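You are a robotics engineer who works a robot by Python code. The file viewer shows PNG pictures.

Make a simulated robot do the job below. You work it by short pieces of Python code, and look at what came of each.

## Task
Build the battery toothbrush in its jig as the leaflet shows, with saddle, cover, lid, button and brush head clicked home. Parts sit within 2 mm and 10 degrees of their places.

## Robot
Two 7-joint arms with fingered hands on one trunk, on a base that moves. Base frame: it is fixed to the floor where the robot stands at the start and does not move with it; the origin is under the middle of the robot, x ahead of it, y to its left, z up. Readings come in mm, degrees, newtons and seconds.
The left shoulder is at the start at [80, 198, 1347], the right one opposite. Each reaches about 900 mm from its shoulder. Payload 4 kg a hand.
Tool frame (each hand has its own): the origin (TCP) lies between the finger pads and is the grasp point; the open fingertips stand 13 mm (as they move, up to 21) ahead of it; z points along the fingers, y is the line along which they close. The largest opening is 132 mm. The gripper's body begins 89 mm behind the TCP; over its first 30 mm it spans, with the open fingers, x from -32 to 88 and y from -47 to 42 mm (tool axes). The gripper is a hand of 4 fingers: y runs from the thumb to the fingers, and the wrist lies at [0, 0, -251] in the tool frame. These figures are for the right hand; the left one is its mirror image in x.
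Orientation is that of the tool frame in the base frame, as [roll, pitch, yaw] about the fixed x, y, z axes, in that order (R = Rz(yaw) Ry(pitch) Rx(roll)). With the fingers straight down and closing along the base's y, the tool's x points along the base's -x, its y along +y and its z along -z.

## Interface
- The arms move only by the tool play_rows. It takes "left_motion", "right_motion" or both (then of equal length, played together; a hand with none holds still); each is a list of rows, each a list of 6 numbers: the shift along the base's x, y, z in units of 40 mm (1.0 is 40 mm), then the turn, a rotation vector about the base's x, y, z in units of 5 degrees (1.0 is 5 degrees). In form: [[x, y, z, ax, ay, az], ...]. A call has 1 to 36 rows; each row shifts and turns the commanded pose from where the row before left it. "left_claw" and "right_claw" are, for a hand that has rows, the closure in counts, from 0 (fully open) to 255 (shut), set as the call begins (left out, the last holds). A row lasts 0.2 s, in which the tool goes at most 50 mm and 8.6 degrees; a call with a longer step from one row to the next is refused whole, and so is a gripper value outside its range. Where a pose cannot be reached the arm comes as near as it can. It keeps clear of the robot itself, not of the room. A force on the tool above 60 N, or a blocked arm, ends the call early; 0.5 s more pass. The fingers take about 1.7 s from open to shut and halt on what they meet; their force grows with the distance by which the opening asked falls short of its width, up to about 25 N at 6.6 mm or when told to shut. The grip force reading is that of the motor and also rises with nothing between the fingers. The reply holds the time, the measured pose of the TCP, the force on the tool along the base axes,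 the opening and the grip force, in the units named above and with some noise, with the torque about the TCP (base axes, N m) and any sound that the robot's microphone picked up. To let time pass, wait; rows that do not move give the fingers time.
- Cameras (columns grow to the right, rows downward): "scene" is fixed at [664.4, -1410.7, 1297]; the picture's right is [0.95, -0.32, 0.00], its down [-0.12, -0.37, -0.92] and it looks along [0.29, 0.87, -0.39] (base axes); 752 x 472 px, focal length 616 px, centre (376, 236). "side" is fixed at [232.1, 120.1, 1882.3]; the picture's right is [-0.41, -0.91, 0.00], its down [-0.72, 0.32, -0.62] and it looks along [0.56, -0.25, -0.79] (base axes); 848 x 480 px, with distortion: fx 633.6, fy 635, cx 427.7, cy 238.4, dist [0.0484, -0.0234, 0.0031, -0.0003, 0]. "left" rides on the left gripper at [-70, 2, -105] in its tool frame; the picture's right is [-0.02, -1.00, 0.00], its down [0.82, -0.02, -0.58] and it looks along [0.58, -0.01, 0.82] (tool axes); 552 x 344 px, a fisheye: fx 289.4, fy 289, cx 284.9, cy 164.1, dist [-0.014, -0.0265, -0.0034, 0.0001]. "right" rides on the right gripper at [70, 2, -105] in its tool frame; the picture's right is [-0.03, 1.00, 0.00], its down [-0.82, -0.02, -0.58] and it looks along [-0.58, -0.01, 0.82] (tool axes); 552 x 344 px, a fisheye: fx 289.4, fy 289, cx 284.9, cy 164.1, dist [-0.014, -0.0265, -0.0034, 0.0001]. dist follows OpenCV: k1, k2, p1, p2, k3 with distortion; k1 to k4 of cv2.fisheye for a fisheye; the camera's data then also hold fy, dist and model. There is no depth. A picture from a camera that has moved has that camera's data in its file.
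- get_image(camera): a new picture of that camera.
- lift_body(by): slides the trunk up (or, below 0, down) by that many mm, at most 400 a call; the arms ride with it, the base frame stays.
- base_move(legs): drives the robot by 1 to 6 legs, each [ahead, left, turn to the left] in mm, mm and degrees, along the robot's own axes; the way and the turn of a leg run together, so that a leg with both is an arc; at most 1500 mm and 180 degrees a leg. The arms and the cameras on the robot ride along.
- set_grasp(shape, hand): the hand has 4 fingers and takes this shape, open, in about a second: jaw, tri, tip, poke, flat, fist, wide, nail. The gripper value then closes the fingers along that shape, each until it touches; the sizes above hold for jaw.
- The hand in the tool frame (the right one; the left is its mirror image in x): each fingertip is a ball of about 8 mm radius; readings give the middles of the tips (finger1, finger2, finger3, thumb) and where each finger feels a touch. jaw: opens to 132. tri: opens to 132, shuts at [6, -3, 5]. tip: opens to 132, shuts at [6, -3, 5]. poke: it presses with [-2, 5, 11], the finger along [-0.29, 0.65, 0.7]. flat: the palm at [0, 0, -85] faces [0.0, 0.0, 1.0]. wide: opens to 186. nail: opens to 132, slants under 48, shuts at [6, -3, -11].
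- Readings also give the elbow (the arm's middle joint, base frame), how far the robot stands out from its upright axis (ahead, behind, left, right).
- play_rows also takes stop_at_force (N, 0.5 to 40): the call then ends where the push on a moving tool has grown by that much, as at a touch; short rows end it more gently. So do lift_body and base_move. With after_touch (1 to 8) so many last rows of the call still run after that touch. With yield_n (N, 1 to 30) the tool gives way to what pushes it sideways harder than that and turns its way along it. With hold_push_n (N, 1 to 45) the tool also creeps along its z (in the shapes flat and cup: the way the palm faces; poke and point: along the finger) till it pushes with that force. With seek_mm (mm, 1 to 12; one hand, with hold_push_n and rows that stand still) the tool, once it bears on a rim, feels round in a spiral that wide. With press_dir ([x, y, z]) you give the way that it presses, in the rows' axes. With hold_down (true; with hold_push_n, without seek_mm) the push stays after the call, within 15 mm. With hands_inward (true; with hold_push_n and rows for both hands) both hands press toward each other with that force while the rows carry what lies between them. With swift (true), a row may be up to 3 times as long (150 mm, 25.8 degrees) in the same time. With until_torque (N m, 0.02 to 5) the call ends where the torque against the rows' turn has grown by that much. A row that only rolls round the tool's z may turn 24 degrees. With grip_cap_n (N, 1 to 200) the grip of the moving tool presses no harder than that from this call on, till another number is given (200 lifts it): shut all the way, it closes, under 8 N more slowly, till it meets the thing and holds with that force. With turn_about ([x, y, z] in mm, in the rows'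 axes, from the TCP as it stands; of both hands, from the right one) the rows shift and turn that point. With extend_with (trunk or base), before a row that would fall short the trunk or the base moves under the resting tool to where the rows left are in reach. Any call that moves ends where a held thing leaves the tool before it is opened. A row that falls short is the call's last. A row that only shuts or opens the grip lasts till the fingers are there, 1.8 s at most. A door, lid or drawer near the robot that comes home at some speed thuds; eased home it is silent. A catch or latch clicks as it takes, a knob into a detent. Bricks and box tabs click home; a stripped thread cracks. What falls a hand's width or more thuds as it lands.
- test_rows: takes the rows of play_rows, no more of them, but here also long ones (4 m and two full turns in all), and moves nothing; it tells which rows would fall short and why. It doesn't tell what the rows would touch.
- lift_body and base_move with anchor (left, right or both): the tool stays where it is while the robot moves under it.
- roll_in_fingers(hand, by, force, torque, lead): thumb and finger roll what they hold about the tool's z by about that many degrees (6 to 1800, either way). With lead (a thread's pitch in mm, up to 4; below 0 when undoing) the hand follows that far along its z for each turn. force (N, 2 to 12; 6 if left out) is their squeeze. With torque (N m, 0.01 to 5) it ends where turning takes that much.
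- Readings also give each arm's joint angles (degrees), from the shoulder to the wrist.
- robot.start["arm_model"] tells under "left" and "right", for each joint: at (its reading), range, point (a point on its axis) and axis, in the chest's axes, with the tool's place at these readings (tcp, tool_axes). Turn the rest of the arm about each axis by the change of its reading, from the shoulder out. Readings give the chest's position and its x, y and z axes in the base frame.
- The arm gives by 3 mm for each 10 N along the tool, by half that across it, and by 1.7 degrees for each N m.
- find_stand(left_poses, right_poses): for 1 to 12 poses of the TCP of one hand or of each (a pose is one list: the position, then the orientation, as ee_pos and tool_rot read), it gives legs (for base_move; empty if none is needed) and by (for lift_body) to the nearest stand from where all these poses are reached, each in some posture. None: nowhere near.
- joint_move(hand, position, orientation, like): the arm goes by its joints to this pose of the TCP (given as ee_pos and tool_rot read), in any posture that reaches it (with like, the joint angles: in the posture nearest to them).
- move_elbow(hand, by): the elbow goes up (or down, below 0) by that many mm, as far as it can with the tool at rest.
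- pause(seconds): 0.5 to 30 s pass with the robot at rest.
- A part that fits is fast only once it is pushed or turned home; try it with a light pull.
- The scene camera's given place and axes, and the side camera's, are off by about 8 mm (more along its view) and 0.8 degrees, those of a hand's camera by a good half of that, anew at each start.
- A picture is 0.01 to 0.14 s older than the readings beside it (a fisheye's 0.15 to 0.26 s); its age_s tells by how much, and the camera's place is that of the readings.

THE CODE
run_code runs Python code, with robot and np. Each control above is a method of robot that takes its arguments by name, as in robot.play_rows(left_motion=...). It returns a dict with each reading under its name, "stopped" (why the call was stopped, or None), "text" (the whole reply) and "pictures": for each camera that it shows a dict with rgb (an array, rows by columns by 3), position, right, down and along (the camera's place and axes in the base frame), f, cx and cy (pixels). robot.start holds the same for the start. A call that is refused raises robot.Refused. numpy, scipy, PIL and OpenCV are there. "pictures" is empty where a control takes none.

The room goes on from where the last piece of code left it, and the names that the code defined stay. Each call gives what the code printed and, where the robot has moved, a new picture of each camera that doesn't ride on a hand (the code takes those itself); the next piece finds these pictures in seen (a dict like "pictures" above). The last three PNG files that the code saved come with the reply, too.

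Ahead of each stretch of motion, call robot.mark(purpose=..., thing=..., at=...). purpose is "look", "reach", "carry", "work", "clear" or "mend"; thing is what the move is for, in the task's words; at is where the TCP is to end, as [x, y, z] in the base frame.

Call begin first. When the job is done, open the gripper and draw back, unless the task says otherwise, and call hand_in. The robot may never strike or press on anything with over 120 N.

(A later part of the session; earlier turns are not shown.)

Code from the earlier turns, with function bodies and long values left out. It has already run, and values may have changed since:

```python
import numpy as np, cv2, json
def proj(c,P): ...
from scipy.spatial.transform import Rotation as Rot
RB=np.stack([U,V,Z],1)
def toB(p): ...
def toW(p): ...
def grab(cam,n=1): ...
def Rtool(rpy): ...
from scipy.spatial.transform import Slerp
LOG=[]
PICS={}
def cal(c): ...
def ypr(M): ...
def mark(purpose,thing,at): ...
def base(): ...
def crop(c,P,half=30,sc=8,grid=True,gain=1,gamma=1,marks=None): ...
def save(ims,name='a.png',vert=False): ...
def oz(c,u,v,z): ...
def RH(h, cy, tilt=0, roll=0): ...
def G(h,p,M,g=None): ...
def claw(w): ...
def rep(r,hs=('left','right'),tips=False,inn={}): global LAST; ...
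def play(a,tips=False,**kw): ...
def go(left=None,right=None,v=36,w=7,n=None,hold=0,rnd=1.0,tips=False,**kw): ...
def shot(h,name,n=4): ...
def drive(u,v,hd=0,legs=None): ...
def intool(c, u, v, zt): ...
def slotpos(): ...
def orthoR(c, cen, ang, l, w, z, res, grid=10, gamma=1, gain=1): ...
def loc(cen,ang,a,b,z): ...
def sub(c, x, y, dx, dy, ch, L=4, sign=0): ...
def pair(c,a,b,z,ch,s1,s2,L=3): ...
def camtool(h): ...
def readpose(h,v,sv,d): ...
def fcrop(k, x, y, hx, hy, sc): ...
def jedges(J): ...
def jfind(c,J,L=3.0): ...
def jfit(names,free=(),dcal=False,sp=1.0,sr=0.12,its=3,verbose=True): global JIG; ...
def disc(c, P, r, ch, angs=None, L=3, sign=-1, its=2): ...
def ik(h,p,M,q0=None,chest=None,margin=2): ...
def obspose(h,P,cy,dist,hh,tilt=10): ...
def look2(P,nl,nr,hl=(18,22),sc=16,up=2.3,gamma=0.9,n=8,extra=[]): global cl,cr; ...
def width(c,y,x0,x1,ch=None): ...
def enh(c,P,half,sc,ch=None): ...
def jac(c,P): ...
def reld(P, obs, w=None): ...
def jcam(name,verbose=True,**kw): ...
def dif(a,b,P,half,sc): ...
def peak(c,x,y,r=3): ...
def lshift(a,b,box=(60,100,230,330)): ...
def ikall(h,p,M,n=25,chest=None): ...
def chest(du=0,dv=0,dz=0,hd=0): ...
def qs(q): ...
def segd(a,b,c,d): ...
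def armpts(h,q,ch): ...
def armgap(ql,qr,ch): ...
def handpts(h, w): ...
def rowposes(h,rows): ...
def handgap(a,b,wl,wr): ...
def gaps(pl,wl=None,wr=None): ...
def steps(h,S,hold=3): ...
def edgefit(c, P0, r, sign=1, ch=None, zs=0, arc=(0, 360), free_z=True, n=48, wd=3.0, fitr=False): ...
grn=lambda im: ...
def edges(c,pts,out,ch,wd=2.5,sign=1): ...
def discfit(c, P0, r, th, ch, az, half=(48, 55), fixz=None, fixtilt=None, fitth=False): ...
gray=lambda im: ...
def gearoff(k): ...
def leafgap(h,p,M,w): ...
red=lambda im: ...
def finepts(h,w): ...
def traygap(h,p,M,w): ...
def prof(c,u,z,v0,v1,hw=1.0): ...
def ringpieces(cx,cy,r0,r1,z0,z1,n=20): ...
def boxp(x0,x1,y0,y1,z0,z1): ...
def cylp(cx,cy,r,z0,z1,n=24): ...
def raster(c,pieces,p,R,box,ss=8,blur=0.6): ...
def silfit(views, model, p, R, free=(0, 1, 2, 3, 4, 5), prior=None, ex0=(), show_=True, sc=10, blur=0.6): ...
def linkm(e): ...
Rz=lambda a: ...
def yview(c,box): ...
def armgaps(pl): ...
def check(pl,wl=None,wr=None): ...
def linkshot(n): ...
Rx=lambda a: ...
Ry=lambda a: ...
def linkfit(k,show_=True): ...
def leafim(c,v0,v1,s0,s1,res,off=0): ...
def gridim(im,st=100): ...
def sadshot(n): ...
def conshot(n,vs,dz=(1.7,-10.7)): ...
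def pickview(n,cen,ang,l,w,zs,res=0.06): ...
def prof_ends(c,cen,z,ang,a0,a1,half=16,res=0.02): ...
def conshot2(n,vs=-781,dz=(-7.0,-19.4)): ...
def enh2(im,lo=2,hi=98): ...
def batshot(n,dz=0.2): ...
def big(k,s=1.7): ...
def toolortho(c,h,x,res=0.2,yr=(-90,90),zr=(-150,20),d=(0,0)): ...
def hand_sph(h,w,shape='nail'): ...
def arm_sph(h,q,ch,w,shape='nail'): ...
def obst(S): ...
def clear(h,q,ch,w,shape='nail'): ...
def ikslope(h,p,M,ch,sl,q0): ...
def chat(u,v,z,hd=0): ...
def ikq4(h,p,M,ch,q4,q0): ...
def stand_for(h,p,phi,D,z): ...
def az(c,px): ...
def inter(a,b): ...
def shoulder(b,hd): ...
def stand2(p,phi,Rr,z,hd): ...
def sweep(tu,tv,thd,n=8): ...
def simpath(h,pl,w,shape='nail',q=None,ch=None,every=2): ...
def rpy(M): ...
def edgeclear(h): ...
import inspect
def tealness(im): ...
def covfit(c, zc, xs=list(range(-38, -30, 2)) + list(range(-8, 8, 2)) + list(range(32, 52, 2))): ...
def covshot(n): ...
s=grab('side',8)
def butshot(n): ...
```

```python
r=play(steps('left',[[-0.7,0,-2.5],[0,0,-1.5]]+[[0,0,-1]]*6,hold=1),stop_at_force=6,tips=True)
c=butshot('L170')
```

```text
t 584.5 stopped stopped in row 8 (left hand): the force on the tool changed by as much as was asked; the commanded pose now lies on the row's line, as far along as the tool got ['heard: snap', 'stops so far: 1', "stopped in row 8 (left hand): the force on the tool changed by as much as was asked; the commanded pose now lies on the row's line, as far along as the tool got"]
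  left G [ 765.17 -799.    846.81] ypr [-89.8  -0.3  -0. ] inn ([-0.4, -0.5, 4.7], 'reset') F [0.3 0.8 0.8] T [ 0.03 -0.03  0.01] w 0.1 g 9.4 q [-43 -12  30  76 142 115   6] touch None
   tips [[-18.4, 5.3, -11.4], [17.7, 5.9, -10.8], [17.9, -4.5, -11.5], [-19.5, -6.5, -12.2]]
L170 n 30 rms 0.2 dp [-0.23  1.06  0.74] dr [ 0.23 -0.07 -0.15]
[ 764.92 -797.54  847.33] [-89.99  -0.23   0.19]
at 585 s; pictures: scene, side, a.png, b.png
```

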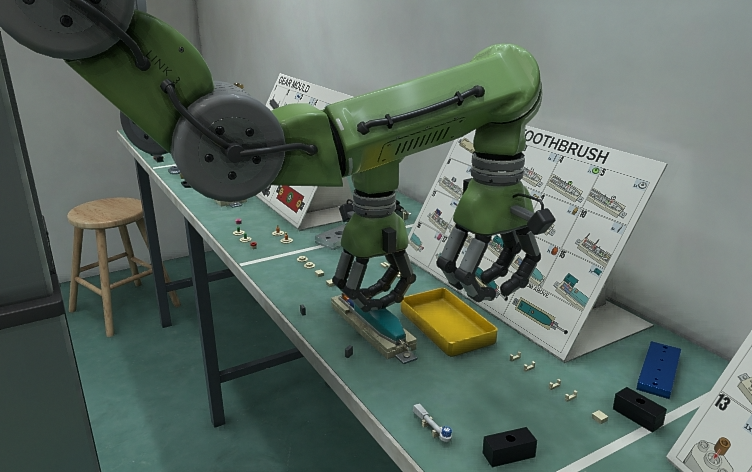

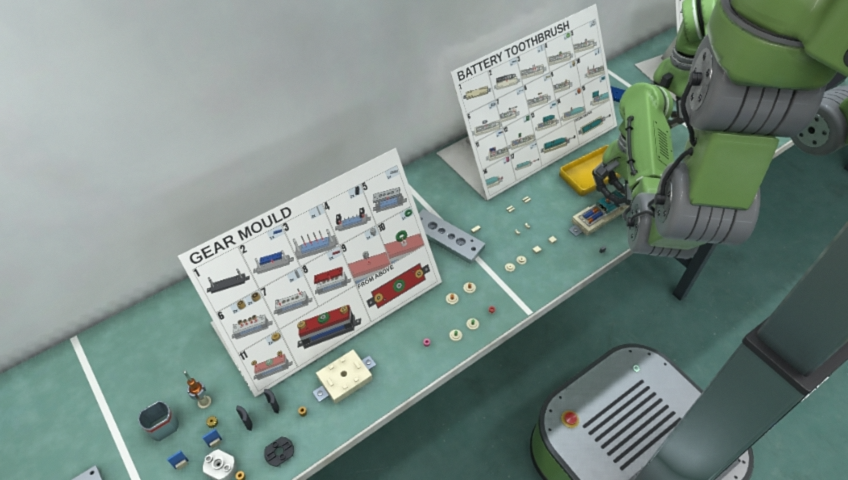

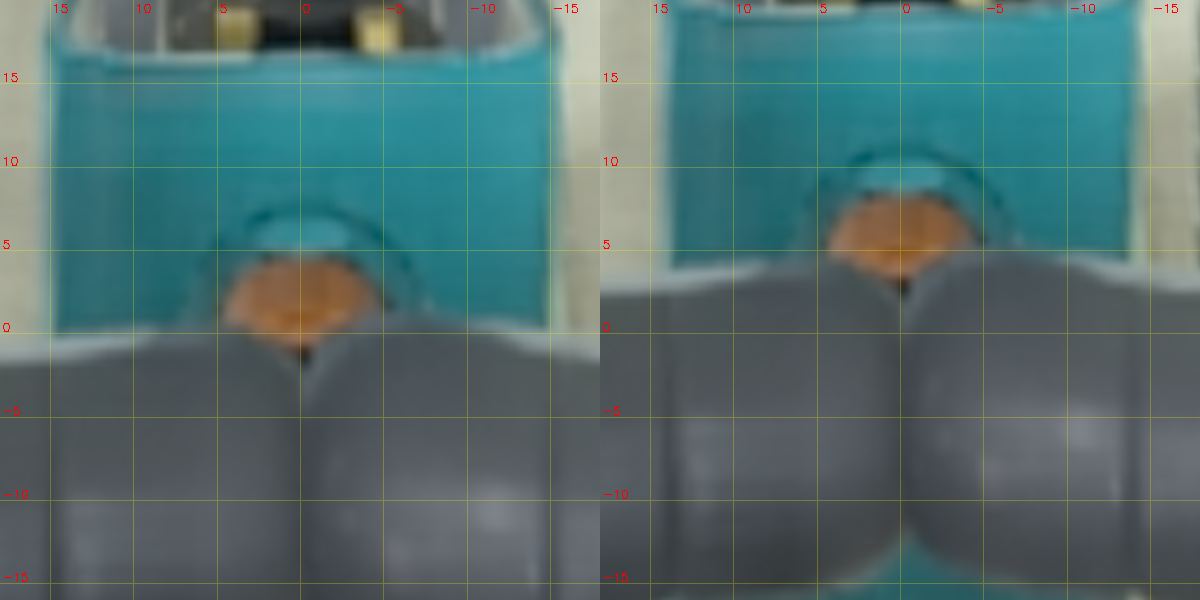

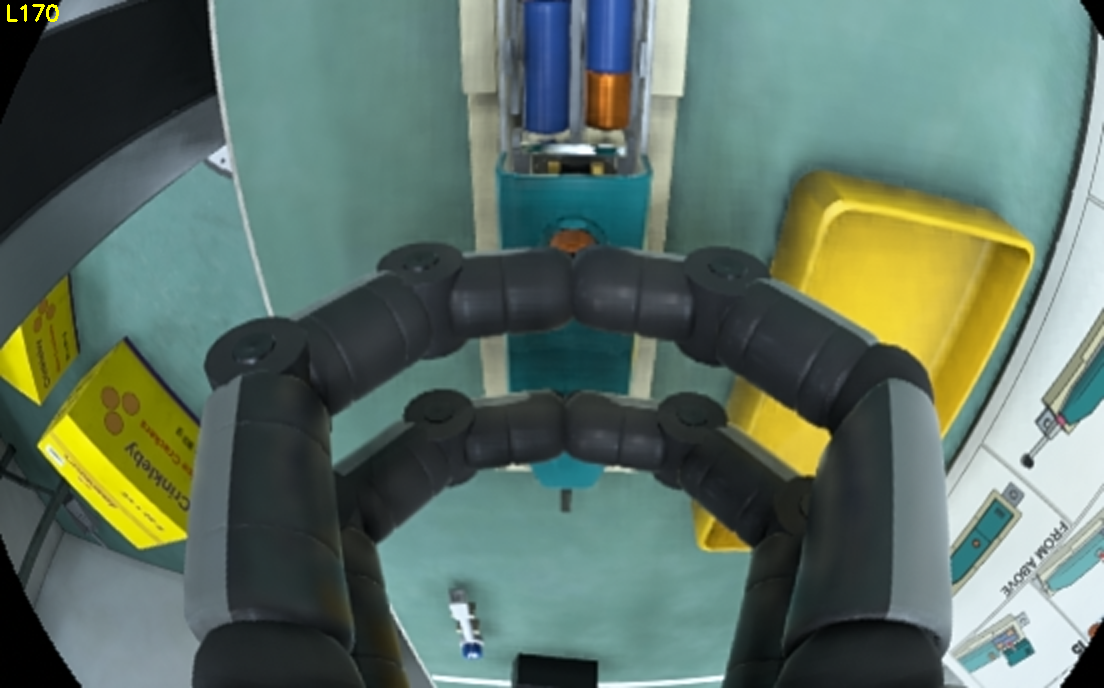

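```python
def hd_of(l):
    a=np.array(l['chest axes'])[0];return np.degrees(np.arctan2(a[1],a[0]))-12
for i,l in enumerate(LOG):
    if l.get('time') and 440<l['time']<512:
        M=RB.T@Rtool(l['left_tool_rot'])
        print(i,l['time'],toB(np.array(l['chest position'])).round(),round(hd_of(l)),'L',toB(np.array(l['left_ee_pos'])).round(),ypr(M).round(),qs(l['left_joint angles']),l['left_width'],'R',toB(np.array(l['right_ee_pos'])).round(),qs(l['right_joint angles']),(l['stopped'] or '')[:30])
for k in list(PICS):
    if k[0]=='L' and k[1:].isdigit() and 112<=int(k[1:])<=128: print(k,toB(PICS[k]['position']).round())
```

```text
216 443.8 [ 372. -772. 1274.] 0 L [ 758. -522.  865.] [-90.  -0.  -8.]   16  -40   77   75  126  151  -76 22.7 R [ 760. -738.  837.]  -35  -22   63   68  130  138  -17 
217 445.6 [ 372. -772. 1274.] 0 L [ 758. -522.  865.] [-90.  -0.  -8.]   16  -40   77   75  126  151  -76 22.7 R [ 757. -737.  830.]  -36  -22   64   67  132  136  -14 
218 447.0 [ 373. -772. 1277.] 0 L [ 758. -522.  865.] [-90.  -0.  -8.]   16  -39   76   76  126  152  -76 22.7 R [ 758. -738.  828.]  -35  -23   65   66  133  134  -13 
219 448.8 [ 373. -772. 1277.] 0 L [ 758. -522.  865.] [-90.  -0.  -8.]   16  -39   76   76  126  152  -76 22.7 R [ 756. -737.  824.]  -36  -23   64   66  134  133  -13 
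220 449.3 [ 373. -772. 1277.] 0 L [ 758. -522.  865.] [-90.  -0.  -8.]   16  -39   76   76  126  152  -76 22.7 R [ 757. -737.  824.]  -36  -23   64   66  134  133  -13 
221 450.7 [ 373. -772. 1277.] 0 L [ 758. -522.  865.] [-90.  -0.  -8.]   16  -39   76   76  126  152  -76 22.7 R [ 757. -736.  823.]  -36  -23   64   66  134  133  -13 
222 451.7 [ 373. -772. 1277.] 0 L [ 758. -522.  866.] [-90.  -0.  -8.]   16  -39   76   76  126  152  -76 22.7 R [ 757. -740.  843.]  -35  -24   68   66  131  137  -16 
223 454.8 [ 374. -774. 1276.] 0 L [ 758. -522.  866.] [-90.  -0.  -8.]   16  -40   76   76  126  152  -76 22.7 R [  893. -1054.   816.]   13   -6   61   45  138  127  -57 
224 456.5 [ 374. -774. 1276.] 0 L [ 758. -523.  866.] [-90.  -0.  -8.]   16  -40   76   76  126  152  -76 22.7 R [  895. -1057.   808.]   13   -4   60   45  139  125  -56 
225 457.8 [ 374. -774. 1276.] 0 L [ 758. -523.  866.] [-90.  -0.  -8.]   16  -40   76   76  126  152  -76 22.7 R [  895. -1056.   806.]   13   -4   59   45  140  124  -56 
226 459.4 [ 374. -774. 1276.] 0 L [ 758. -522.  866.] [-90.  -0.  -8.]   16  -40   76   76  126  152  -76 22.7 R [  895. -1056.   806.]   13   -4   59   45  140  124  -56 
227 460.5 [ 374. -774. 1276.] 0 L [ 758. -523.  866.] [-90.  -0.  -8.]   16  -40   76   76  126  152  -76 22.7 R [  896. -1055.   816.]   13   -5   61   45  138  126  -57 
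228 463.8 [ 372. -773. 1278.] 0 L [ 758. -522.  866.] [-90.  -0.  -8.]   16  -39   76   76  126  152  -76 22.7 R [ 768. -739.  835.]  -35  -19   62   66  130  138  -17 
229 465.5 [ 372. -773. 1278.] 0 L [ 758. -522.  865.] [-90.  -0.  -8.]   16  -39   76   76  126  152  -76 22.7 R [ 770. -740.  828.]  -34  -19   61   67  131  137  -16 
230 467.5 [ 372. -773. 1278.] 0 L [ 758. -522.  865.] [-90.  -0.  -8.]   16  -39   76   76  126  152  -76 22.7 R [ 770. -737.  823.]  -35  -18   60   66  132  136  -15 
231 468.3 [ 372. -773. 1278.] 0 L [ 758. -522.  865.] [-90.  -0.  -8.]   16  -39   76   76  126  152  -76 22.7 R [ 770. -738.  824.]  -35  -18   60   67  132  136  -15 
232 469.7 [ 372. -773. 1278.] 0 L [ 758. -522.  865.] [-90.  -0.  -8.]   16  -39   76   76  126  152  -76 22.7 R [ 769. -738.  823.]  -35  -18   60   67  132  136  -15 
233 471.0 [ 372. -774. 1278.] 0 L [ 758. -522.  866.] [-90.  -0.  -8.]   16  -39   76   76  126  152  -76 22.7 R [ 768. -757.  854.]  -32  -23   67   67  127  142  -22 
234 474.7 [ 372. -773. 1348.] 0 L [ 757. -522.  864.] [-90.   0.  -8.]   16  -36   65   74  140  132  -63 22.7 R [ 768. -757.  943.]  -32  -28   78   60  128  141  -21 
235 475.3 [ 372. -773. 1348.] 0 L [ 757. -522.  864.] [-90.   0.  -8.]   16  -36   65   74  140  132  -63 22.7 R [ 768. -757.  943.]  -32  -28   78   60  128  141  -21 
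236 476.9 [ 374. -773. 1427.] 0 L [ 759. -523.  946.] [-90.   0.  -8.]   16  -37   66   74  140  132  -63 22.7 R [ 768. -756. 1025.]  -32  -28   79   59  128  141  -21 
237 477.5 [ 374. -773. 1427.] 0 L [ 757. -522.  947.] [-90.   0.  -8.]   16  -37   66   74  140  132  -63 22.7 R [ 767. -756. 1025.]  -32  -28   79   60  128  141  -21 
238 481.6 [ 374. -773. 1427.] 0 L [ 700. -492.  907.] [17. -0. -0.]   18  -37   44   94  135  127   43 22.7 R [ 767. -757. 1026.]  -32  -28   79   59  128  141  -21 
239 484.2 [ 615. -624. 1428.] -25 L [1030. -508.  906.] [-8. -0.  0.]   18  -37   44   94  135  127   43 22.7 R [ 979. -776. 1025.]  -32  -28   79   59  128  141  -21 
240 485.0 [ 614. -624. 1427.] -25 L [1029. -508.  906.] [-8. -0.  0.]   18  -37   44   94  135  127   43 22.7 R [ 978. -777. 1025.]  -32  -28   79   59  128  141  -21 
241 487.9 [ 614. -623. 1428.] -25 L [1077. -284.  908.] [0. 0. 0.]   57  -18   45   74  135  126   13 22.7 R [ 978. -776. 1025.]  -32  -28   79   59  128  141  -21 
242 490.3 [ 616. -622. 1427.] -25 L [1077.  -75.  895.] [-3. -0. -0.]   78   19   28   44  144  110   -2 22.7 R [ 978. -776. 1025.]  -32  -28   79   60  128  141  -21 
243 491.4 [ 616. -622. 1427.] -25 L [1077.  -75.  895.] [-3. -0. -0.]   78   19   28   44  144  110   -2 22.7 R [ 978. -776. 1025.]  -32  -28   79   60  128  141  -21 
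244 492.9 [ 614. -623. 1429.] -25 L [1078.  -73.  850.] [-5. -0.  0.]   78   24   19   38  150   98    2 22.7 R [ 978. -777. 1025.]  -32  -28   79   60  128  141  -21 
245 495.9 [ 614. -622. 1429.] -25 L [1083.  -74.  809.] [-5.  0.  0.]   77   34    8   30  155   86    8 22.7 R [ 978. -776. 1025.]  -32  -28   79   60  128  141  -21 
246 498.6 [ 614. -622. 1429.] -25 L [1085.  -73.  797.] [-5.  0.  0.]   77   38    4   26  157   81   10 22.9 R [ 978. -776. 1025.]  -32  -28   79   60  128  141  -21 stopped in row 11 (left hand):
247 499.2 [ 614. -622. 1429.] -25 L [1085.  -73.  797.] [-5.  0.  0.]   77   38    3   26  157   80   10 23.3 R [ 978. -776. 1025.]  -32  -28   79   60  128  141  -21 
248 500.9 [ 614. -622. 1429.] -25 L [1085.  -74.  797.] [-5. -0.  0.]   77   38    4   27  157   81   10 4.2 R [ 978. -776. 1025.]  -32  -28   79   60  128  141  -21 
249 501.8 [ 614. -622. 1429.] -25 L [1085.  -74.  797.] [-5. -0. -0.]   77   38    4   26  157   81   10 4.9 R [ 978. -776. 1025.]  -32  -28   79   60  128  141  -21 stopped in row 1 (left hand): 
250 503.3 [ 614. -622. 1429.] -25 L [1079.  -75.  833.] [-5.  0.  0.]   77   26   16   36  152   94    4 4.9 R [ 978. -776. 1025.]  -32  -28   79   60  128  141  -21 
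251 508.3 [ 615. -623. 1432.] -25 L [1031. -506.  908.] [-8.  0. -0.]   19  -35   42   96  135  128   42 4.9 R [ 978. -777. 1025.]  -32  -28   78   60  128  141  -21 
252 510.3 [ 429. -761. 1431.] 0 L [ 756. -479.  907.] [17. -0. -0.]   19  -35   42   96  135  128   42 4.9 R [ 823. -748. 1024.]  -32  -28   78   60  128  141  -21 
253 511.2 [ 425. -764. 1430.] 0 L [ 754. -482.  908.] [17.  0. -0.]   19  -36   42   96  135  128   42 4.9 R [ 820. -751. 1026.]  -32  -28   78   60  128  141  -21 
L112 [ 767. -671.  928.]
L113 [ 766. -671.  928.]
L114 [ 767. -671.  928.]
L115 [ 768. -670.  925.]
L116 [ 768. -670.  921.]
L117 [ 768. -670.  940.]
L118 [ 819. -636.  908.]
L119 [ 819. -637.  896.]
L120 [ 819. -637.  906.]
L121 [ 760. -705.  923.]
L122 [ 761. -705.  919.]
L123 [ 762. -706.  918.]
L124 [ 762. -706.  915.]
L125 [ 761. -706.  912.]
L126 [ 761. -690.  940.]
L127 [ 756. -439.  961.]
L128 [ 960. -501. 1011.]
at 585 s; pictures: none, as the robot has not moved
```

```python
for k in list(PICS):
    if k[0]=='L' and k[1:].isdigit() and 128<=int(k[1:])<=137: print(k,toB(PICS[k]['position']).round(),PICS[k]['tool'][0].round(),ypr(PICS[k]['tool'][1]).round())
save([big('L128',1.4),big('L129',1.4)],'a.png')
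c=cal(PICS['L129'])
save([orthoR(c,(0,0),0,(980,1150),(-420,-200),z,0.3,grid=10,gamma=0.8) for z in (800,816)],'b.png')
```

```text
L128 [ 960. -501. 1011.] [1029. -509.  906.] [-8. -0. -0.]
L129 [1007. -286. 1013.] [1077. -284.  908.] [ 0. -0.  0.]
L130 [1009.  -73. 1000.] [1079.  -75.  895.] [-3. -0. -0.]
L131 [1009.  -69.  954.] [1079.  -73.  849.] [-5. -0. -0.]
L132 [1013.  -70.  914.] [1083.  -74.  809.] [-5. -0. -0.]
L133 [1016.  -69.  902.] [1086.  -74.  797.] [-5. -0. -0.]
L134 [1015.  -70.  902.] [1085.  -74.  797.] [-5. -0. -0.]
L135 [1015.  -69.  902.] [1085.  -74.  797.] [-5. -0. -0.]
L136 [1010.  -70.  938.] [1080.  -75.  833.] [-5. -0. -0.]
L137 [ 674. -762.  979.] [ 745. -758.  874.] [1. 0. 0.]
at 585 s; pictures: a.png, b.png
```

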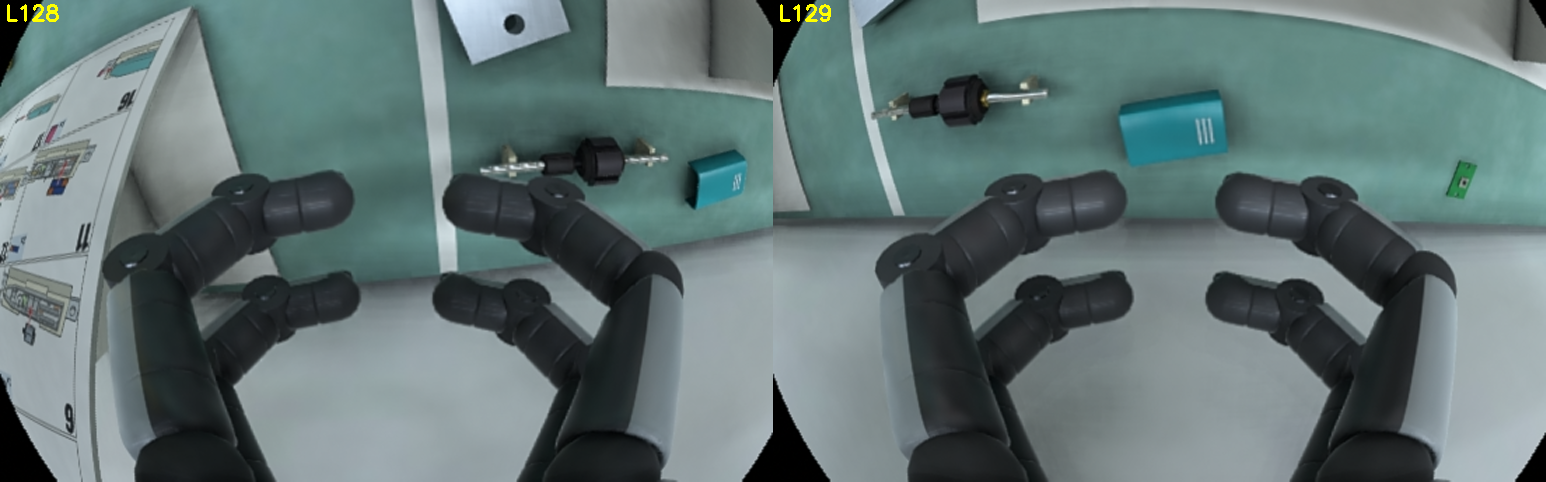

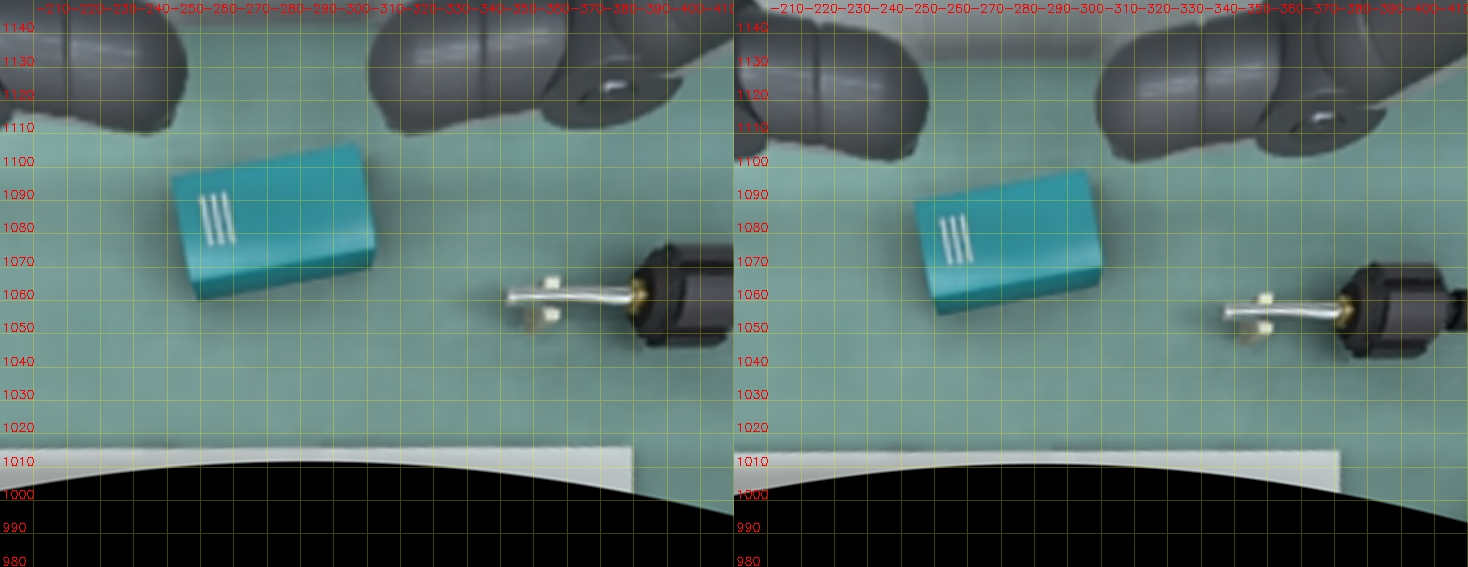

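```python
def tortho(k,x,res=0.2,yr=(-90,90),zr=(-70,25)):
    c=cal(PICS[k]);p,M=PICS[k]['tool'];Y,Zz=np.meshgrid(np.arange(yr[0],yr[1],res),np.arange(zr[0],zr[1],res))
    P=p+np.stack([np.full(Y.shape,x),Y,Zz],-1).reshape(-1,3)@M.T
    uv=proj(c,toW(P)).reshape(Y.shape+(2,)).astype(np.float32)
    im=cv2.remap(c['rgbf'],uv[...,0],uv[...,1],cv2.INTER_CUBIC);im=(np.clip(im/255,0,1)**0.6*255).astype(np.uint8)
    for y in range(yr[0],yr[1],10):
        r=int((y-yr[0])/res);cv2.line(im,(r,0),(r,im.shape[0]),(255,255,0),1);cv2.putText(im,str(y),(r+2,12),0,0.4,(255,0,0),1)
    for z in range(zr[0],zr[1],10):
        r=int((z-zr[0])/res);cv2.line(im,(0,r),(im.shape[1],r),(255,255,0),1);cv2.putText(im,str(z),(2,r-2),0,0.4,(255,0,0),1)
    return im
save([tortho('L147',-27),tortho('L148',-27)],'a.png',vert=True)
save([tortho('L144',-27),tortho('L147',-18)],'b.png',vert=True)
```

```text
at 585 s; pictures: a.png, b.png
```

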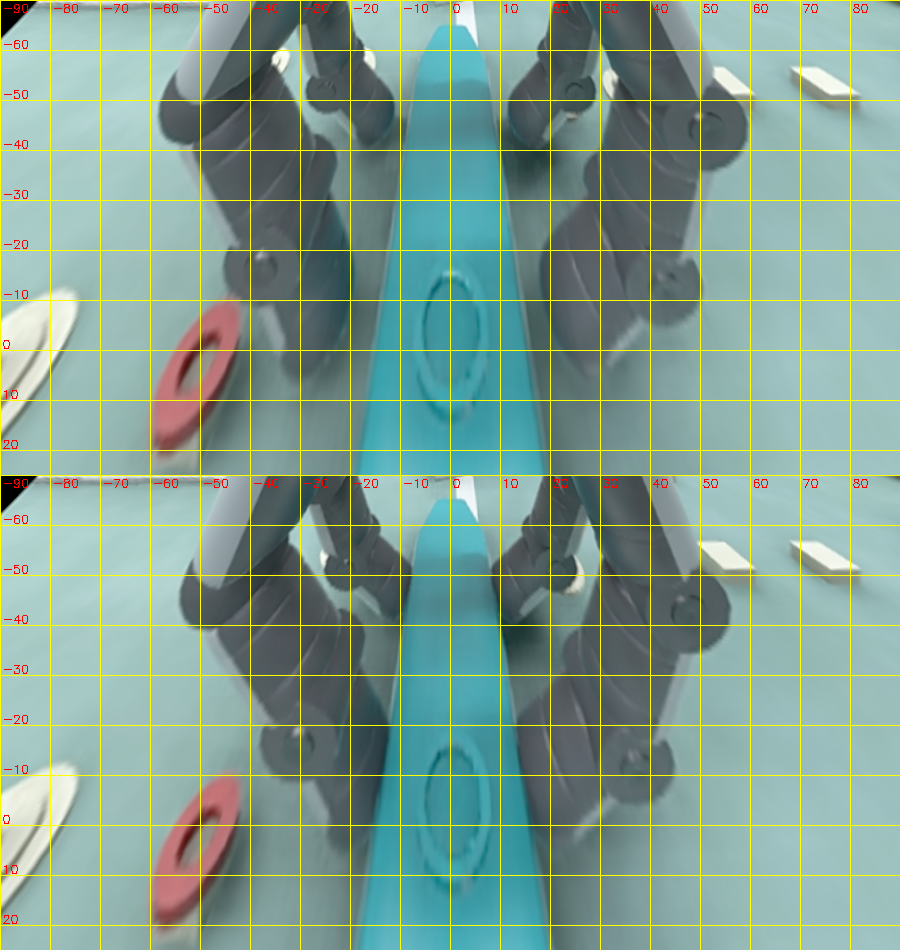

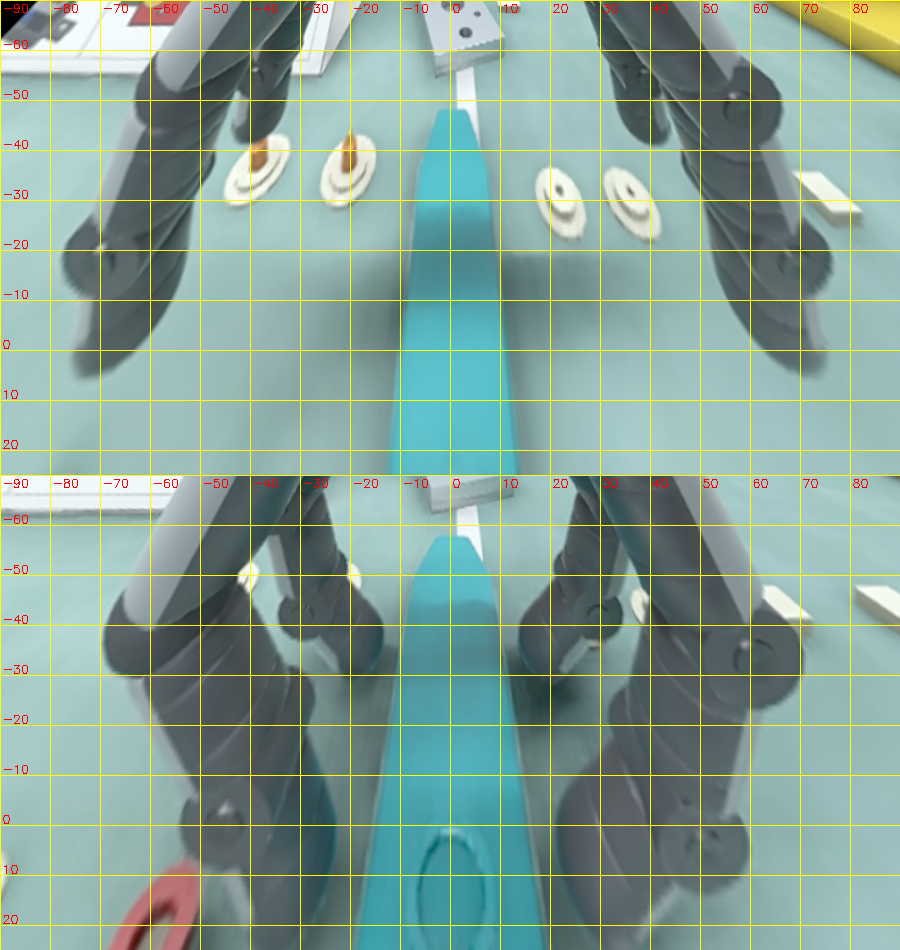

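```python
b0,h0=base();print(b0,h0)
Ml=RH('left',100.8,0);pL=np.array([1072.,-284.,814.6])
q00=np.array([40,-10,25,70,145,110,-60.])
res=[]
for hd in (0,-12,-25):
  for bu in (425,500,560,600,620):
    for bv in (-500,-600,-700,-764,-820,-880,-940):
        ch=chat(bu,bv,1428,hd)
        q,e=ik('left',pL,Ml,q00,ch)
        if e>1: continue
        cl=clear('left',q,ch,56,'jaw')
        res.append((cl['arm_gm'],cl['arm_tb'],cl['arm_wall'],bu,bv,hd,qs(q)))
for x in sorted(res,reverse=True)[:40]: print(x)
sc=grab('scene',4);save([crop(sc,(690,400),(60,70),5)],'a.png')
```

```text
[ 425.68 -766.76 1426.6 ] -0.21137775255997937
(23, 189, 22, 620, -880, -12, '  64   56  -12   19  159   74  -61')
(16, 227, 22, 500, -764, -25, '  64   56  -12   19  159   74  -49')
(12, 193, 22, 560, -820, -25, '  73   46   -4   26  157   81  -60')
(11, 211, 22, 560, -820, -12, '  55   49   -6   24  158   79  -54')
(0, 209, 22, 600, -820, 0, '  41   37    3   33  155   87  -55')
(-1, 171, 22, 600, -820, -25, '  76   31    7   38  153   91  -67')
(-2, 272, 22, 425, -500, -12, '  17   45   -3   28  157   82  -17')
(-4, 270, 22, 425, -600, -25, '  45   39    1   32  155   86  -34')
(-4, 233, 22, 560, -764, 0, '  33   36    3   34  154   88  -48')
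(-4, 189, 22, 600, -820, -12, '  58   31    7   38  153   91  -62')
(-5, 162, 22, 620, -820, -25, '  78   26   11   42  152   94  -70')
(-6, 200, 22, 620, -820, 0, '  42   30    8   39  153   91  -59')
(-7, 249, 22, 500, -700, -12, '  40   34    4   36  154   89  -43')
(-8, 181, 22, 620, -820, -12, '  59   25   11   43  152   94  -65')
(-9, 193, 22, 560, -764, -25, '  69   25   11   43  152   94  -61')
(-10, 229, 22, 500, -700, -25, '  58   28    9   41  152   93  -50')
(-10, 213, 22, 560, -764, -12, '  50   28    9   41  152   93  -55')
(-11, 272, 22, 500, -600, 0, '  14   31    6   39  153   91  -30')
(-14, 272, 22, 425, -500, -25, '  34   28    8   42  152   93  -25')
(-14, 217, 22, 600, -764, 0, '  36   23   12   45  151   96  -54')
(-15, 272, 22, 500, -500, 0, '   2   26    9   44  152   94  -20')
(-16, 247, 22, 560, -700, 0, '  27   23   11   45  151   96  -45')
(-16, 178, 22, 600, -764, -25, '  72   16   16   50  150   99  -66')
(-17, 198, 22, 600, -764, -12, '  53   17   15   50  150   98  -60')
(-18, 210, 22, 620, -764, 0, '  37   17   15   49  150   98  -56')
(-18, 170, 22, 620, -764, -25, '  74   12   18   53  149  100  -69')
(-19, 271, 22, 500, -600, -12, '  29   20   13   48  150   97  -36')
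(-19, 229, 22, 560, -700, -12, '  44   16   16   51  150   99  -51')
(-19, 191, 22, 620, -764, -12, '  55   13   18   53  149  100  -63')
(-21, 235, 22, 600, -700, 0, '  29   12   17   54  149  101  -49')
(-21, 208, 22, 560, -700, -25, '  63   12   18   54  149  101  -58')
(-22, 272, 22, 500, -500, -12, '  17   14   15   54  149  100  -25')
(-23, 258, 22, 500, -600, -25, '  48   13   17   54  149  100  -43')
(-24, 272, 22, 560, -600, 0, '  16   12   17   55  149  101  -36')
(-24, 230, 22, 620, -700, 0, '  31    8   19   58  148  103  -52')
(-25, 272, 22, 560, -500, 0, '   3    8   18   59  148  103  -24')
(-25, 216, 22, 600, -700, -12, '  46    6   20   59  148  103  -56')
(-25, 194, 22, 600, -700, -25, '  66    4   21   60  148  104  -62')
(-26, 272, 22, 500, -500, -25, '  35    6   19   60  148  104  -32')
(-26, 186, 22, 620, -700, -25, '  68    0   23   63  147  105  -65')
crop origin 630 330 scale 5
at 585 s; pictures: a.png
```

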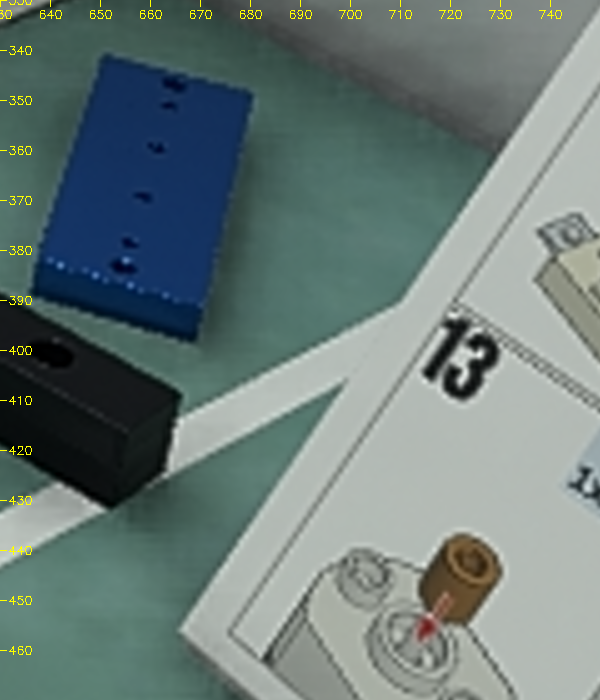

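```python
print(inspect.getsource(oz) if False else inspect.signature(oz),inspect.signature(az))
print('third leaflet corner',oz(sc,(666,456),800), 'tb corner',oz(sc,(567,361),800),oz(sc,(401,253),800))
s=PICS['S2'];print(oz(s,(661,77),800),oz(s,(487,199),800),oz(s,(441,282),800))
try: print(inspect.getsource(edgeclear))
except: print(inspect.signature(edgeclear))
def seq(ch,q,poses,w=56,n=4):
    out=[];pp=None
    for p,M in poses:
        if pp is not None:
            for t in np.linspace(0,1,n+1)[1:]:
                Mt=Slerp([0,1],Rot.from_matrix([pp[1],M]))(t).as_matrix();q,e=ik('left',pp[0]+(p-pp[0])*t,Mt,q,ch);out.append((clear('left',q,ch,w,'jaw'),e))
        else: q,e=ik('left',p,M,q,ch)
        pp=(p,M)
    return q,out
res=[]
for hd in (-12,-25,-35):
  for bu in (560,590,620):
    for bv in (-820,-840,-860,-880,-900):
        ch=chat(bu,bv,1428,hd)
        q,out=seq(ch,np.array([30,-30,42,92,138,124,-50.]),[(np.array([950,-520,907.]),RH('left',90,0)),(np.array([1068,-450,900.]),RH('left',90,0)),(np.array([1070,-284,880.]),Ml),(pL,Ml)],n=3)
        if max(e for c_,e in out)>1: continue
        res.append((min(c_['arm_gm'] for c_,e in out),min(c_['arm_tb'] for c_,e in out),bu,bv,hd,qs(q)))
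for x in sorted(res,reverse=True)[:25]: print(x)
```

```text
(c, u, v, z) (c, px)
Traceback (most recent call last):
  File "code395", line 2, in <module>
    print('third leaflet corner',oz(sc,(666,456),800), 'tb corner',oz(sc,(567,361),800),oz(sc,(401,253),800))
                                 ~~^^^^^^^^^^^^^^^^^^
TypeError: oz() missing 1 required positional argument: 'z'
at 585 s; pictures: none, as the robot has not moved
```

```python
print('third leaflet corner',oz(sc,666,456,800), 'tb corner',oz(sc,567,361,800),oz(sc,401,253,800))
s=PICS['S2'];print(oz(s,661,77,800),oz(s,487,199,800),oz(s,441,282,800))
def seq(ch,q,poses,w=56,n=4):
    out=[];pp=None
    for p,M in poses:
        if pp is not None:
            for t in np.linspace(0,1,n+1)[1:]:
                Mt=Slerp([0,1],Rot.from_matrix([pp[1],M]))(t).as_matrix();q,e=ik('left',pp[0]+(p-pp[0])*t,Mt,q,ch);out.append((clear('left',q,ch,w,'jaw'),e))
        else: q,e=ik('left',p,M,q,ch)
        pp=(p,M)
    return q,out
res=[]
for hd in (-12,-25,-35):
  for bu in (560,590,620):
    for bv in (-820,-840,-860,-880,-900):
        ch=chat(bu,bv,1428,hd)
        q,out=seq(ch,np.array([30,-30,42,92,138,124,-50.]),[(np.array([950,-520,907.]),RH('left',90,0)),(np.array([1068,-450,900.]),RH('left',90,0)),(np.array([1070,-284,880.]),Ml),(pL,Ml)],n=3)
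        if max(e for c_,e in out)>1: continue
        res.append((min(c_['arm_gm'] for c_,e in out),min(c_['arm_tb'] for c_,e in out),bu,bv,hd,qs(q)))
for x in sorted(res,reverse=True)[:25]: print(x)
```

```text
third leaflet corner [  910.75 -1219.36   800.  ] tb corner [  954.27 -1031.04   800.  ] [ 950.68 -608.42  800.  ]
[ 1006.14 -1262.53   800.  ] [ 945.52 -608.21  800.  ] [ 826.17 -386.74  800.  ]
(23, 119, 620, -880, -12, '  64   56  -12   19  159   74  -61')
(14, 112, 620, -860, -25, '  81   40    3   27  156   83  -69')
(14, 107, 620, -840, -35, '  93   38    5   29  155   85  -72')
(13, 125, 560, -820, -25, '  73   46   -2   24  157   80  -60')
(12, 125, 560, -820, -12, '  55   49   -5   23  158   78  -54')
(12, 119, 590, -840, -25, '  77   42    1   27  156   83  -65')
(11, 115, 590, -820, -35, '  89   38    4   29  155   85  -68')
(8, 125, 590, -840, -12, '  59   41    2   27  156   83  -59')
(7, 122, 620, -860, -12, '  62   38    4   30  155   85  -64')
(5, 110, 620, -820, -35, '  92   29   11   35  153   90  -73')
(4, 115, 620, -840, -25, '  79   31    9   34  154   89  -70')
(2, 122, 590, -820, -25, '  75   33    8   33  154   88  -65')
(-1, 125, 590, -820, -12, '  57   33    8   34  154   88  -60')
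(-1, 124, 620, -840, -12, '  61   30   10   35  153   90  -65')
(-3, 118, 620, -820, -25, '  78   25   14   39  152   93  -70')
(-7, 125, 620, -820, -12, '  59   24   14   40  152   93  -64')
at 585 s; pictures: none, as the robot has not moved
```

```python
for tilt in (0,-5,-10,-20,-30,-40):
    Mt=RH('left',100.8,tilt);gp=np.array([0,0,5.]) if tilt>-6 else np.array([18,0,5.])
    pT,_=G('left',(1072,-284,811),Mt,gp);res=[]
    for hd in (0,-12,-25):
      for bu,bv in ((425,-767),(500,-767),(560,-767),(620,-767),(560,-820),(620,-820),(620,-850),(620,-880)):
       for z in ((1428,) if tilt>-25 else (1428,1330)):
        ch=chat(bu,bv,z,hd)
        q,e=ik('left',np.array([950,-520,907.]),RH('left',90,0),np.array([30,-30,42,92,138,124,-50.]),ch)
        q,e=ik('left',pT+[0,-80,70],Mt,q,ch);q,e=ik('left',pT,Mt,q,ch)
        if e>1 or q[3]<26: continue
        cl=clear('left',q,ch,56,'jaw');res.append((cl['arm_gm'],cl['arm_tb'],cl['h_gus'],cl['h_wall'],bu,bv,z,hd,qs(q)))
    print('tilt',tilt,(pT-251*Mt[:,2]).round())
    for x in sorted(res,reverse=True)[:5]: print('  ',x)
```

```text
tilt 0 [1072. -284. 1067.]
   (9, 163, 16, 5, 620, -850, 1428, -25, '  80   35    6   32  154   87  -70')
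   (6, 198, 16, 5, 620, -850, 1428, 0, '  45   39    3   30  155   85  -59')
   (3, 179, 16, 5, 620, -850, 1428, -12, '  62   33    7   34  154   89  -65')
   (-2, 233, 16, 5, 560, -767, 1428, 0, '  34   36    5   33  155   87  -48')
   (-3, 163, 16, 5, 620, -820, 1428, -25, '  78   25   13   41  152   94  -70')
tilt -5 [1076. -306. 1066.]
   (17, 149, 16, 4, 620, -880, 1428, -25, '  80   41    1   28  154   79  -65')
   (10, 164, 16, 4, 620, -880, 1428, -12, '  62   39    3   30  153   81  -61')
   (6, 207, 16, 4, 500, -767, 1428, -25, '  62   43    0   27  152   80  -47')
   (5, 175, 16, 4, 560, -820, 1428, -25, '  71   36    5   32  152   83  -58')
   (4, 194, 16, 4, 560, -820, 1428, -12, '  53   39    3   30  152   82  -52')
tilt -10 [1077. -310. 1066.]
   (15, 145, 18, 7, 620, -880, 1428, -25, '  80   39    3   30  151   77  -62')
   (12, 181, 18, 7, 620, -880, 1428, 0, '  45   44   -2   26  150   75  -51')
   (9, 161, 18, 7, 620, -880, 1428, -12, '  62   37    4   31  149   79  -58')
   (5, 204, 18, 7, 500, -767, 1428, -25, '  62   41    1   29  148   79  -45')
   (4, 144, 18, 7, 620, -850, 1428, -25, '  78   27   11   39  148   84  -64')
tilt -20 [1085. -353. 1058.]
   (21, 115, 17, 5, 620, -880, 1428, -25, '  76   27   11   39  142   75  -55')
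   (16, 118, 17, 5, 620, -850, 1428, -25, '  74   19   15   45  140   80  -56')
   (13, 133, 17, 5, 620, -880, 1428, -12, '  58   27   11   39  140   77  -50')
   (11, 123, 17, 5, 620, -820, 1428, -25, '  71   12   18   51  139   84  -55')
   (8, 152, 17, 5, 620, -880, 1428, 0, '  41   33    6   34  139   76  -44')
tilt -30 [1093. -394. 1042.]
   (47, 70, 16, 4, 620, -880, 1330, -25, '  72    7   37   49  129   89  -60')
   (45, 95, 16, 4, 620, -880, 1428, -25, '  72   20   13   43  133   71  -46')
   (44, 76, 16, 4, 620, -850, 1330, -25, '  70    1   39   54  127   92  -59')
   (41, 99, 16, 4, 620, -850, 1428, -25, '  70   13   16   49  131   75  -46')
   (41, 83, 16, 4, 620, -820, 1330, -25, '  67   -4   41   58  125   96  -59')
tilt -40 [1100. -432. 1019.]
   (79, 55, 15, 2, 620, -880, 1330, -25, '  68    2   37   51  121   83  -50')
   (76, 61, 15, 2, 620, -850, 1330, -25, '  65   -3   39   55  119   86  -49')
   (74, 72, 15, 2, 620, -880, 1428, -25, '  68   17   12   44  121   67  -33')
   (73, 68, 15, 2, 620, -820, 1330, -25, '  62   -7   40   60  117   90  -49')
   (72, 73, 15, 2, 620, -880, 1330, -12, '  49    4   36   50  118   87  -46')
at 585 s; pictures: none, as the robot has not moved
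```

```python
def chof(l): return (np.array(l['chest position']),np.array(l['chest axes']).T)
for i in range(239,252):
    l=LOG[i];print(i,clear('left',np.array(l['left_joint angles']),chof(l),22,'nail'))
l0,l1=LOG[241],LOG[242]
for t in (0,.25,.5,.75): print(clear('left',np.array(l0['left_joint angles'])*(1-t)+t*np.array(l1['left_joint angles']),chof(l0),22,'nail'))
s=grab('side',4);PICS['S3']=s;sc=grab('scene',4);PICS['SC3']=sc
def drawB(c,pts,sc=1.6):
    im=cv2.resize(c['rgb'],None,fx=sc,fy=sc,interpolation=cv2.INTER_CUBIC)
    for P,col in pts:
        uv=proj(c,toW(np.array(P,float)))*sc
        cv2.polylines(im,[uv.round().astype(np.int32)],False,col,1,cv2.LINE_AA)
    return im
L=[]
for z in (300,800):
    L.append(([(b0[0]+a,b0[1]+b,z) for a,b in((-55,-100),(-55,100),(-255,100),(-255,-100),(-55,-100))],(255,255,0)))
save([drawB(s,L)],'a.png');save([drawB(sc,L)],'b.png')
```

```text
239 {'arm_gm': 97, 'arm_tb': 103, 'arm_wall': 64, 'h_gm': 32, 'h_gus': 137, 'h_wall': 72, 'zmin': 1061}
240 {'arm_gm': 97, 'arm_tb': 102, 'arm_wall': 64, 'h_gm': 31, 'h_gus': 137, 'h_wall': 72, 'zmin': 1060}
241 {'arm_gm': 35, 'arm_tb': 232, 'arm_wall': 18, 'h_gm': 24, 'h_gus': 28, 'h_wall': 25, 'zmin': 1064}
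242 {'arm_gm': 33, 'arm_tb': 305, 'arm_wall': 15, 'h_gm': 33, 'h_gus': 21, 'h_wall': 23, 'zmin': 1089}
243 {'arm_gm': 33, 'arm_tb': 305, 'arm_wall': 15, 'h_gm': 33, 'h_gus': 21, 'h_wall': 23, 'zmin': 1089}
244 {'arm_gm': 20, 'arm_tb': 309, 'arm_wall': 16, 'h_gm': 55, 'h_gus': 12, 'h_wall': 24, 'zmin': 1052}
245 {'arm_gm': 7, 'arm_tb': 316, 'arm_wall': 12, 'h_gm': 66, 'h_gus': 10, 'h_wall': 20, 'zmin': 1012}
246 {'arm_gm': 7, 'arm_tb': 322, 'arm_wall': 10, 'h_gm': 71, 'h_gus': 9, 'h_wall': 18, 'zmin': 1000}
247 {'arm_gm': 6, 'arm_tb': 322, 'arm_wall': 10, 'h_gm': 71, 'h_gus': 10, 'h_wall': 18, 'zmin': 999}
248 {'arm_gm': 7, 'arm_tb': 321, 'arm_wall': 10, 'h_gm': 71, 'h_gus': 10, 'h_wall': 18, 'zmin': 1000}
249 {'arm_gm': 7, 'arm_tb': 322, 'arm_wall': 10, 'h_gm': 71, 'h_gus': 10, 'h_wall': 18, 'zmin': 1000}
250 {'arm_gm': 13, 'arm_tb': 309, 'arm_wall': 16, 'h_gm': 58, 'h_gus': 11, 'h_wall': 24, 'zmin': 1036}
251 {'arm_gm': 97, 'arm_tb': 109, 'arm_wall': 63, 'h_gm': 35, 'h_gus': 134, 'h_wall': 71, 'zmin': 1063}
{'arm_gm': 35, 'arm_tb': 232, 'arm_wall': 18, 'h_gm': 24, 'h_gus': 28, 'h_wall': 25, 'zmin': 1064}
{'arm_gm': 25, 'arm_tb': 246, 'arm_wall': 6, 'h_gm': 39, 'h_gus': 73, 'h_wall': 14, 'zmin': 1063}
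{'arm_gm': 18, 'arm_tb': 258, 'arm_wall': 1, 'h_gm': 46, 'h_gus': 109, 'h_wall': 9, 'zmin': 1067}
{'arm_gm': 22, 'arm_tb': 277, 'arm_wall': 5, 'h_gm': 43, 'h_gus': 66, 'h_wall': 13, 'zmin': 1076}
at 585 s; pictures: a.png, b.png
```

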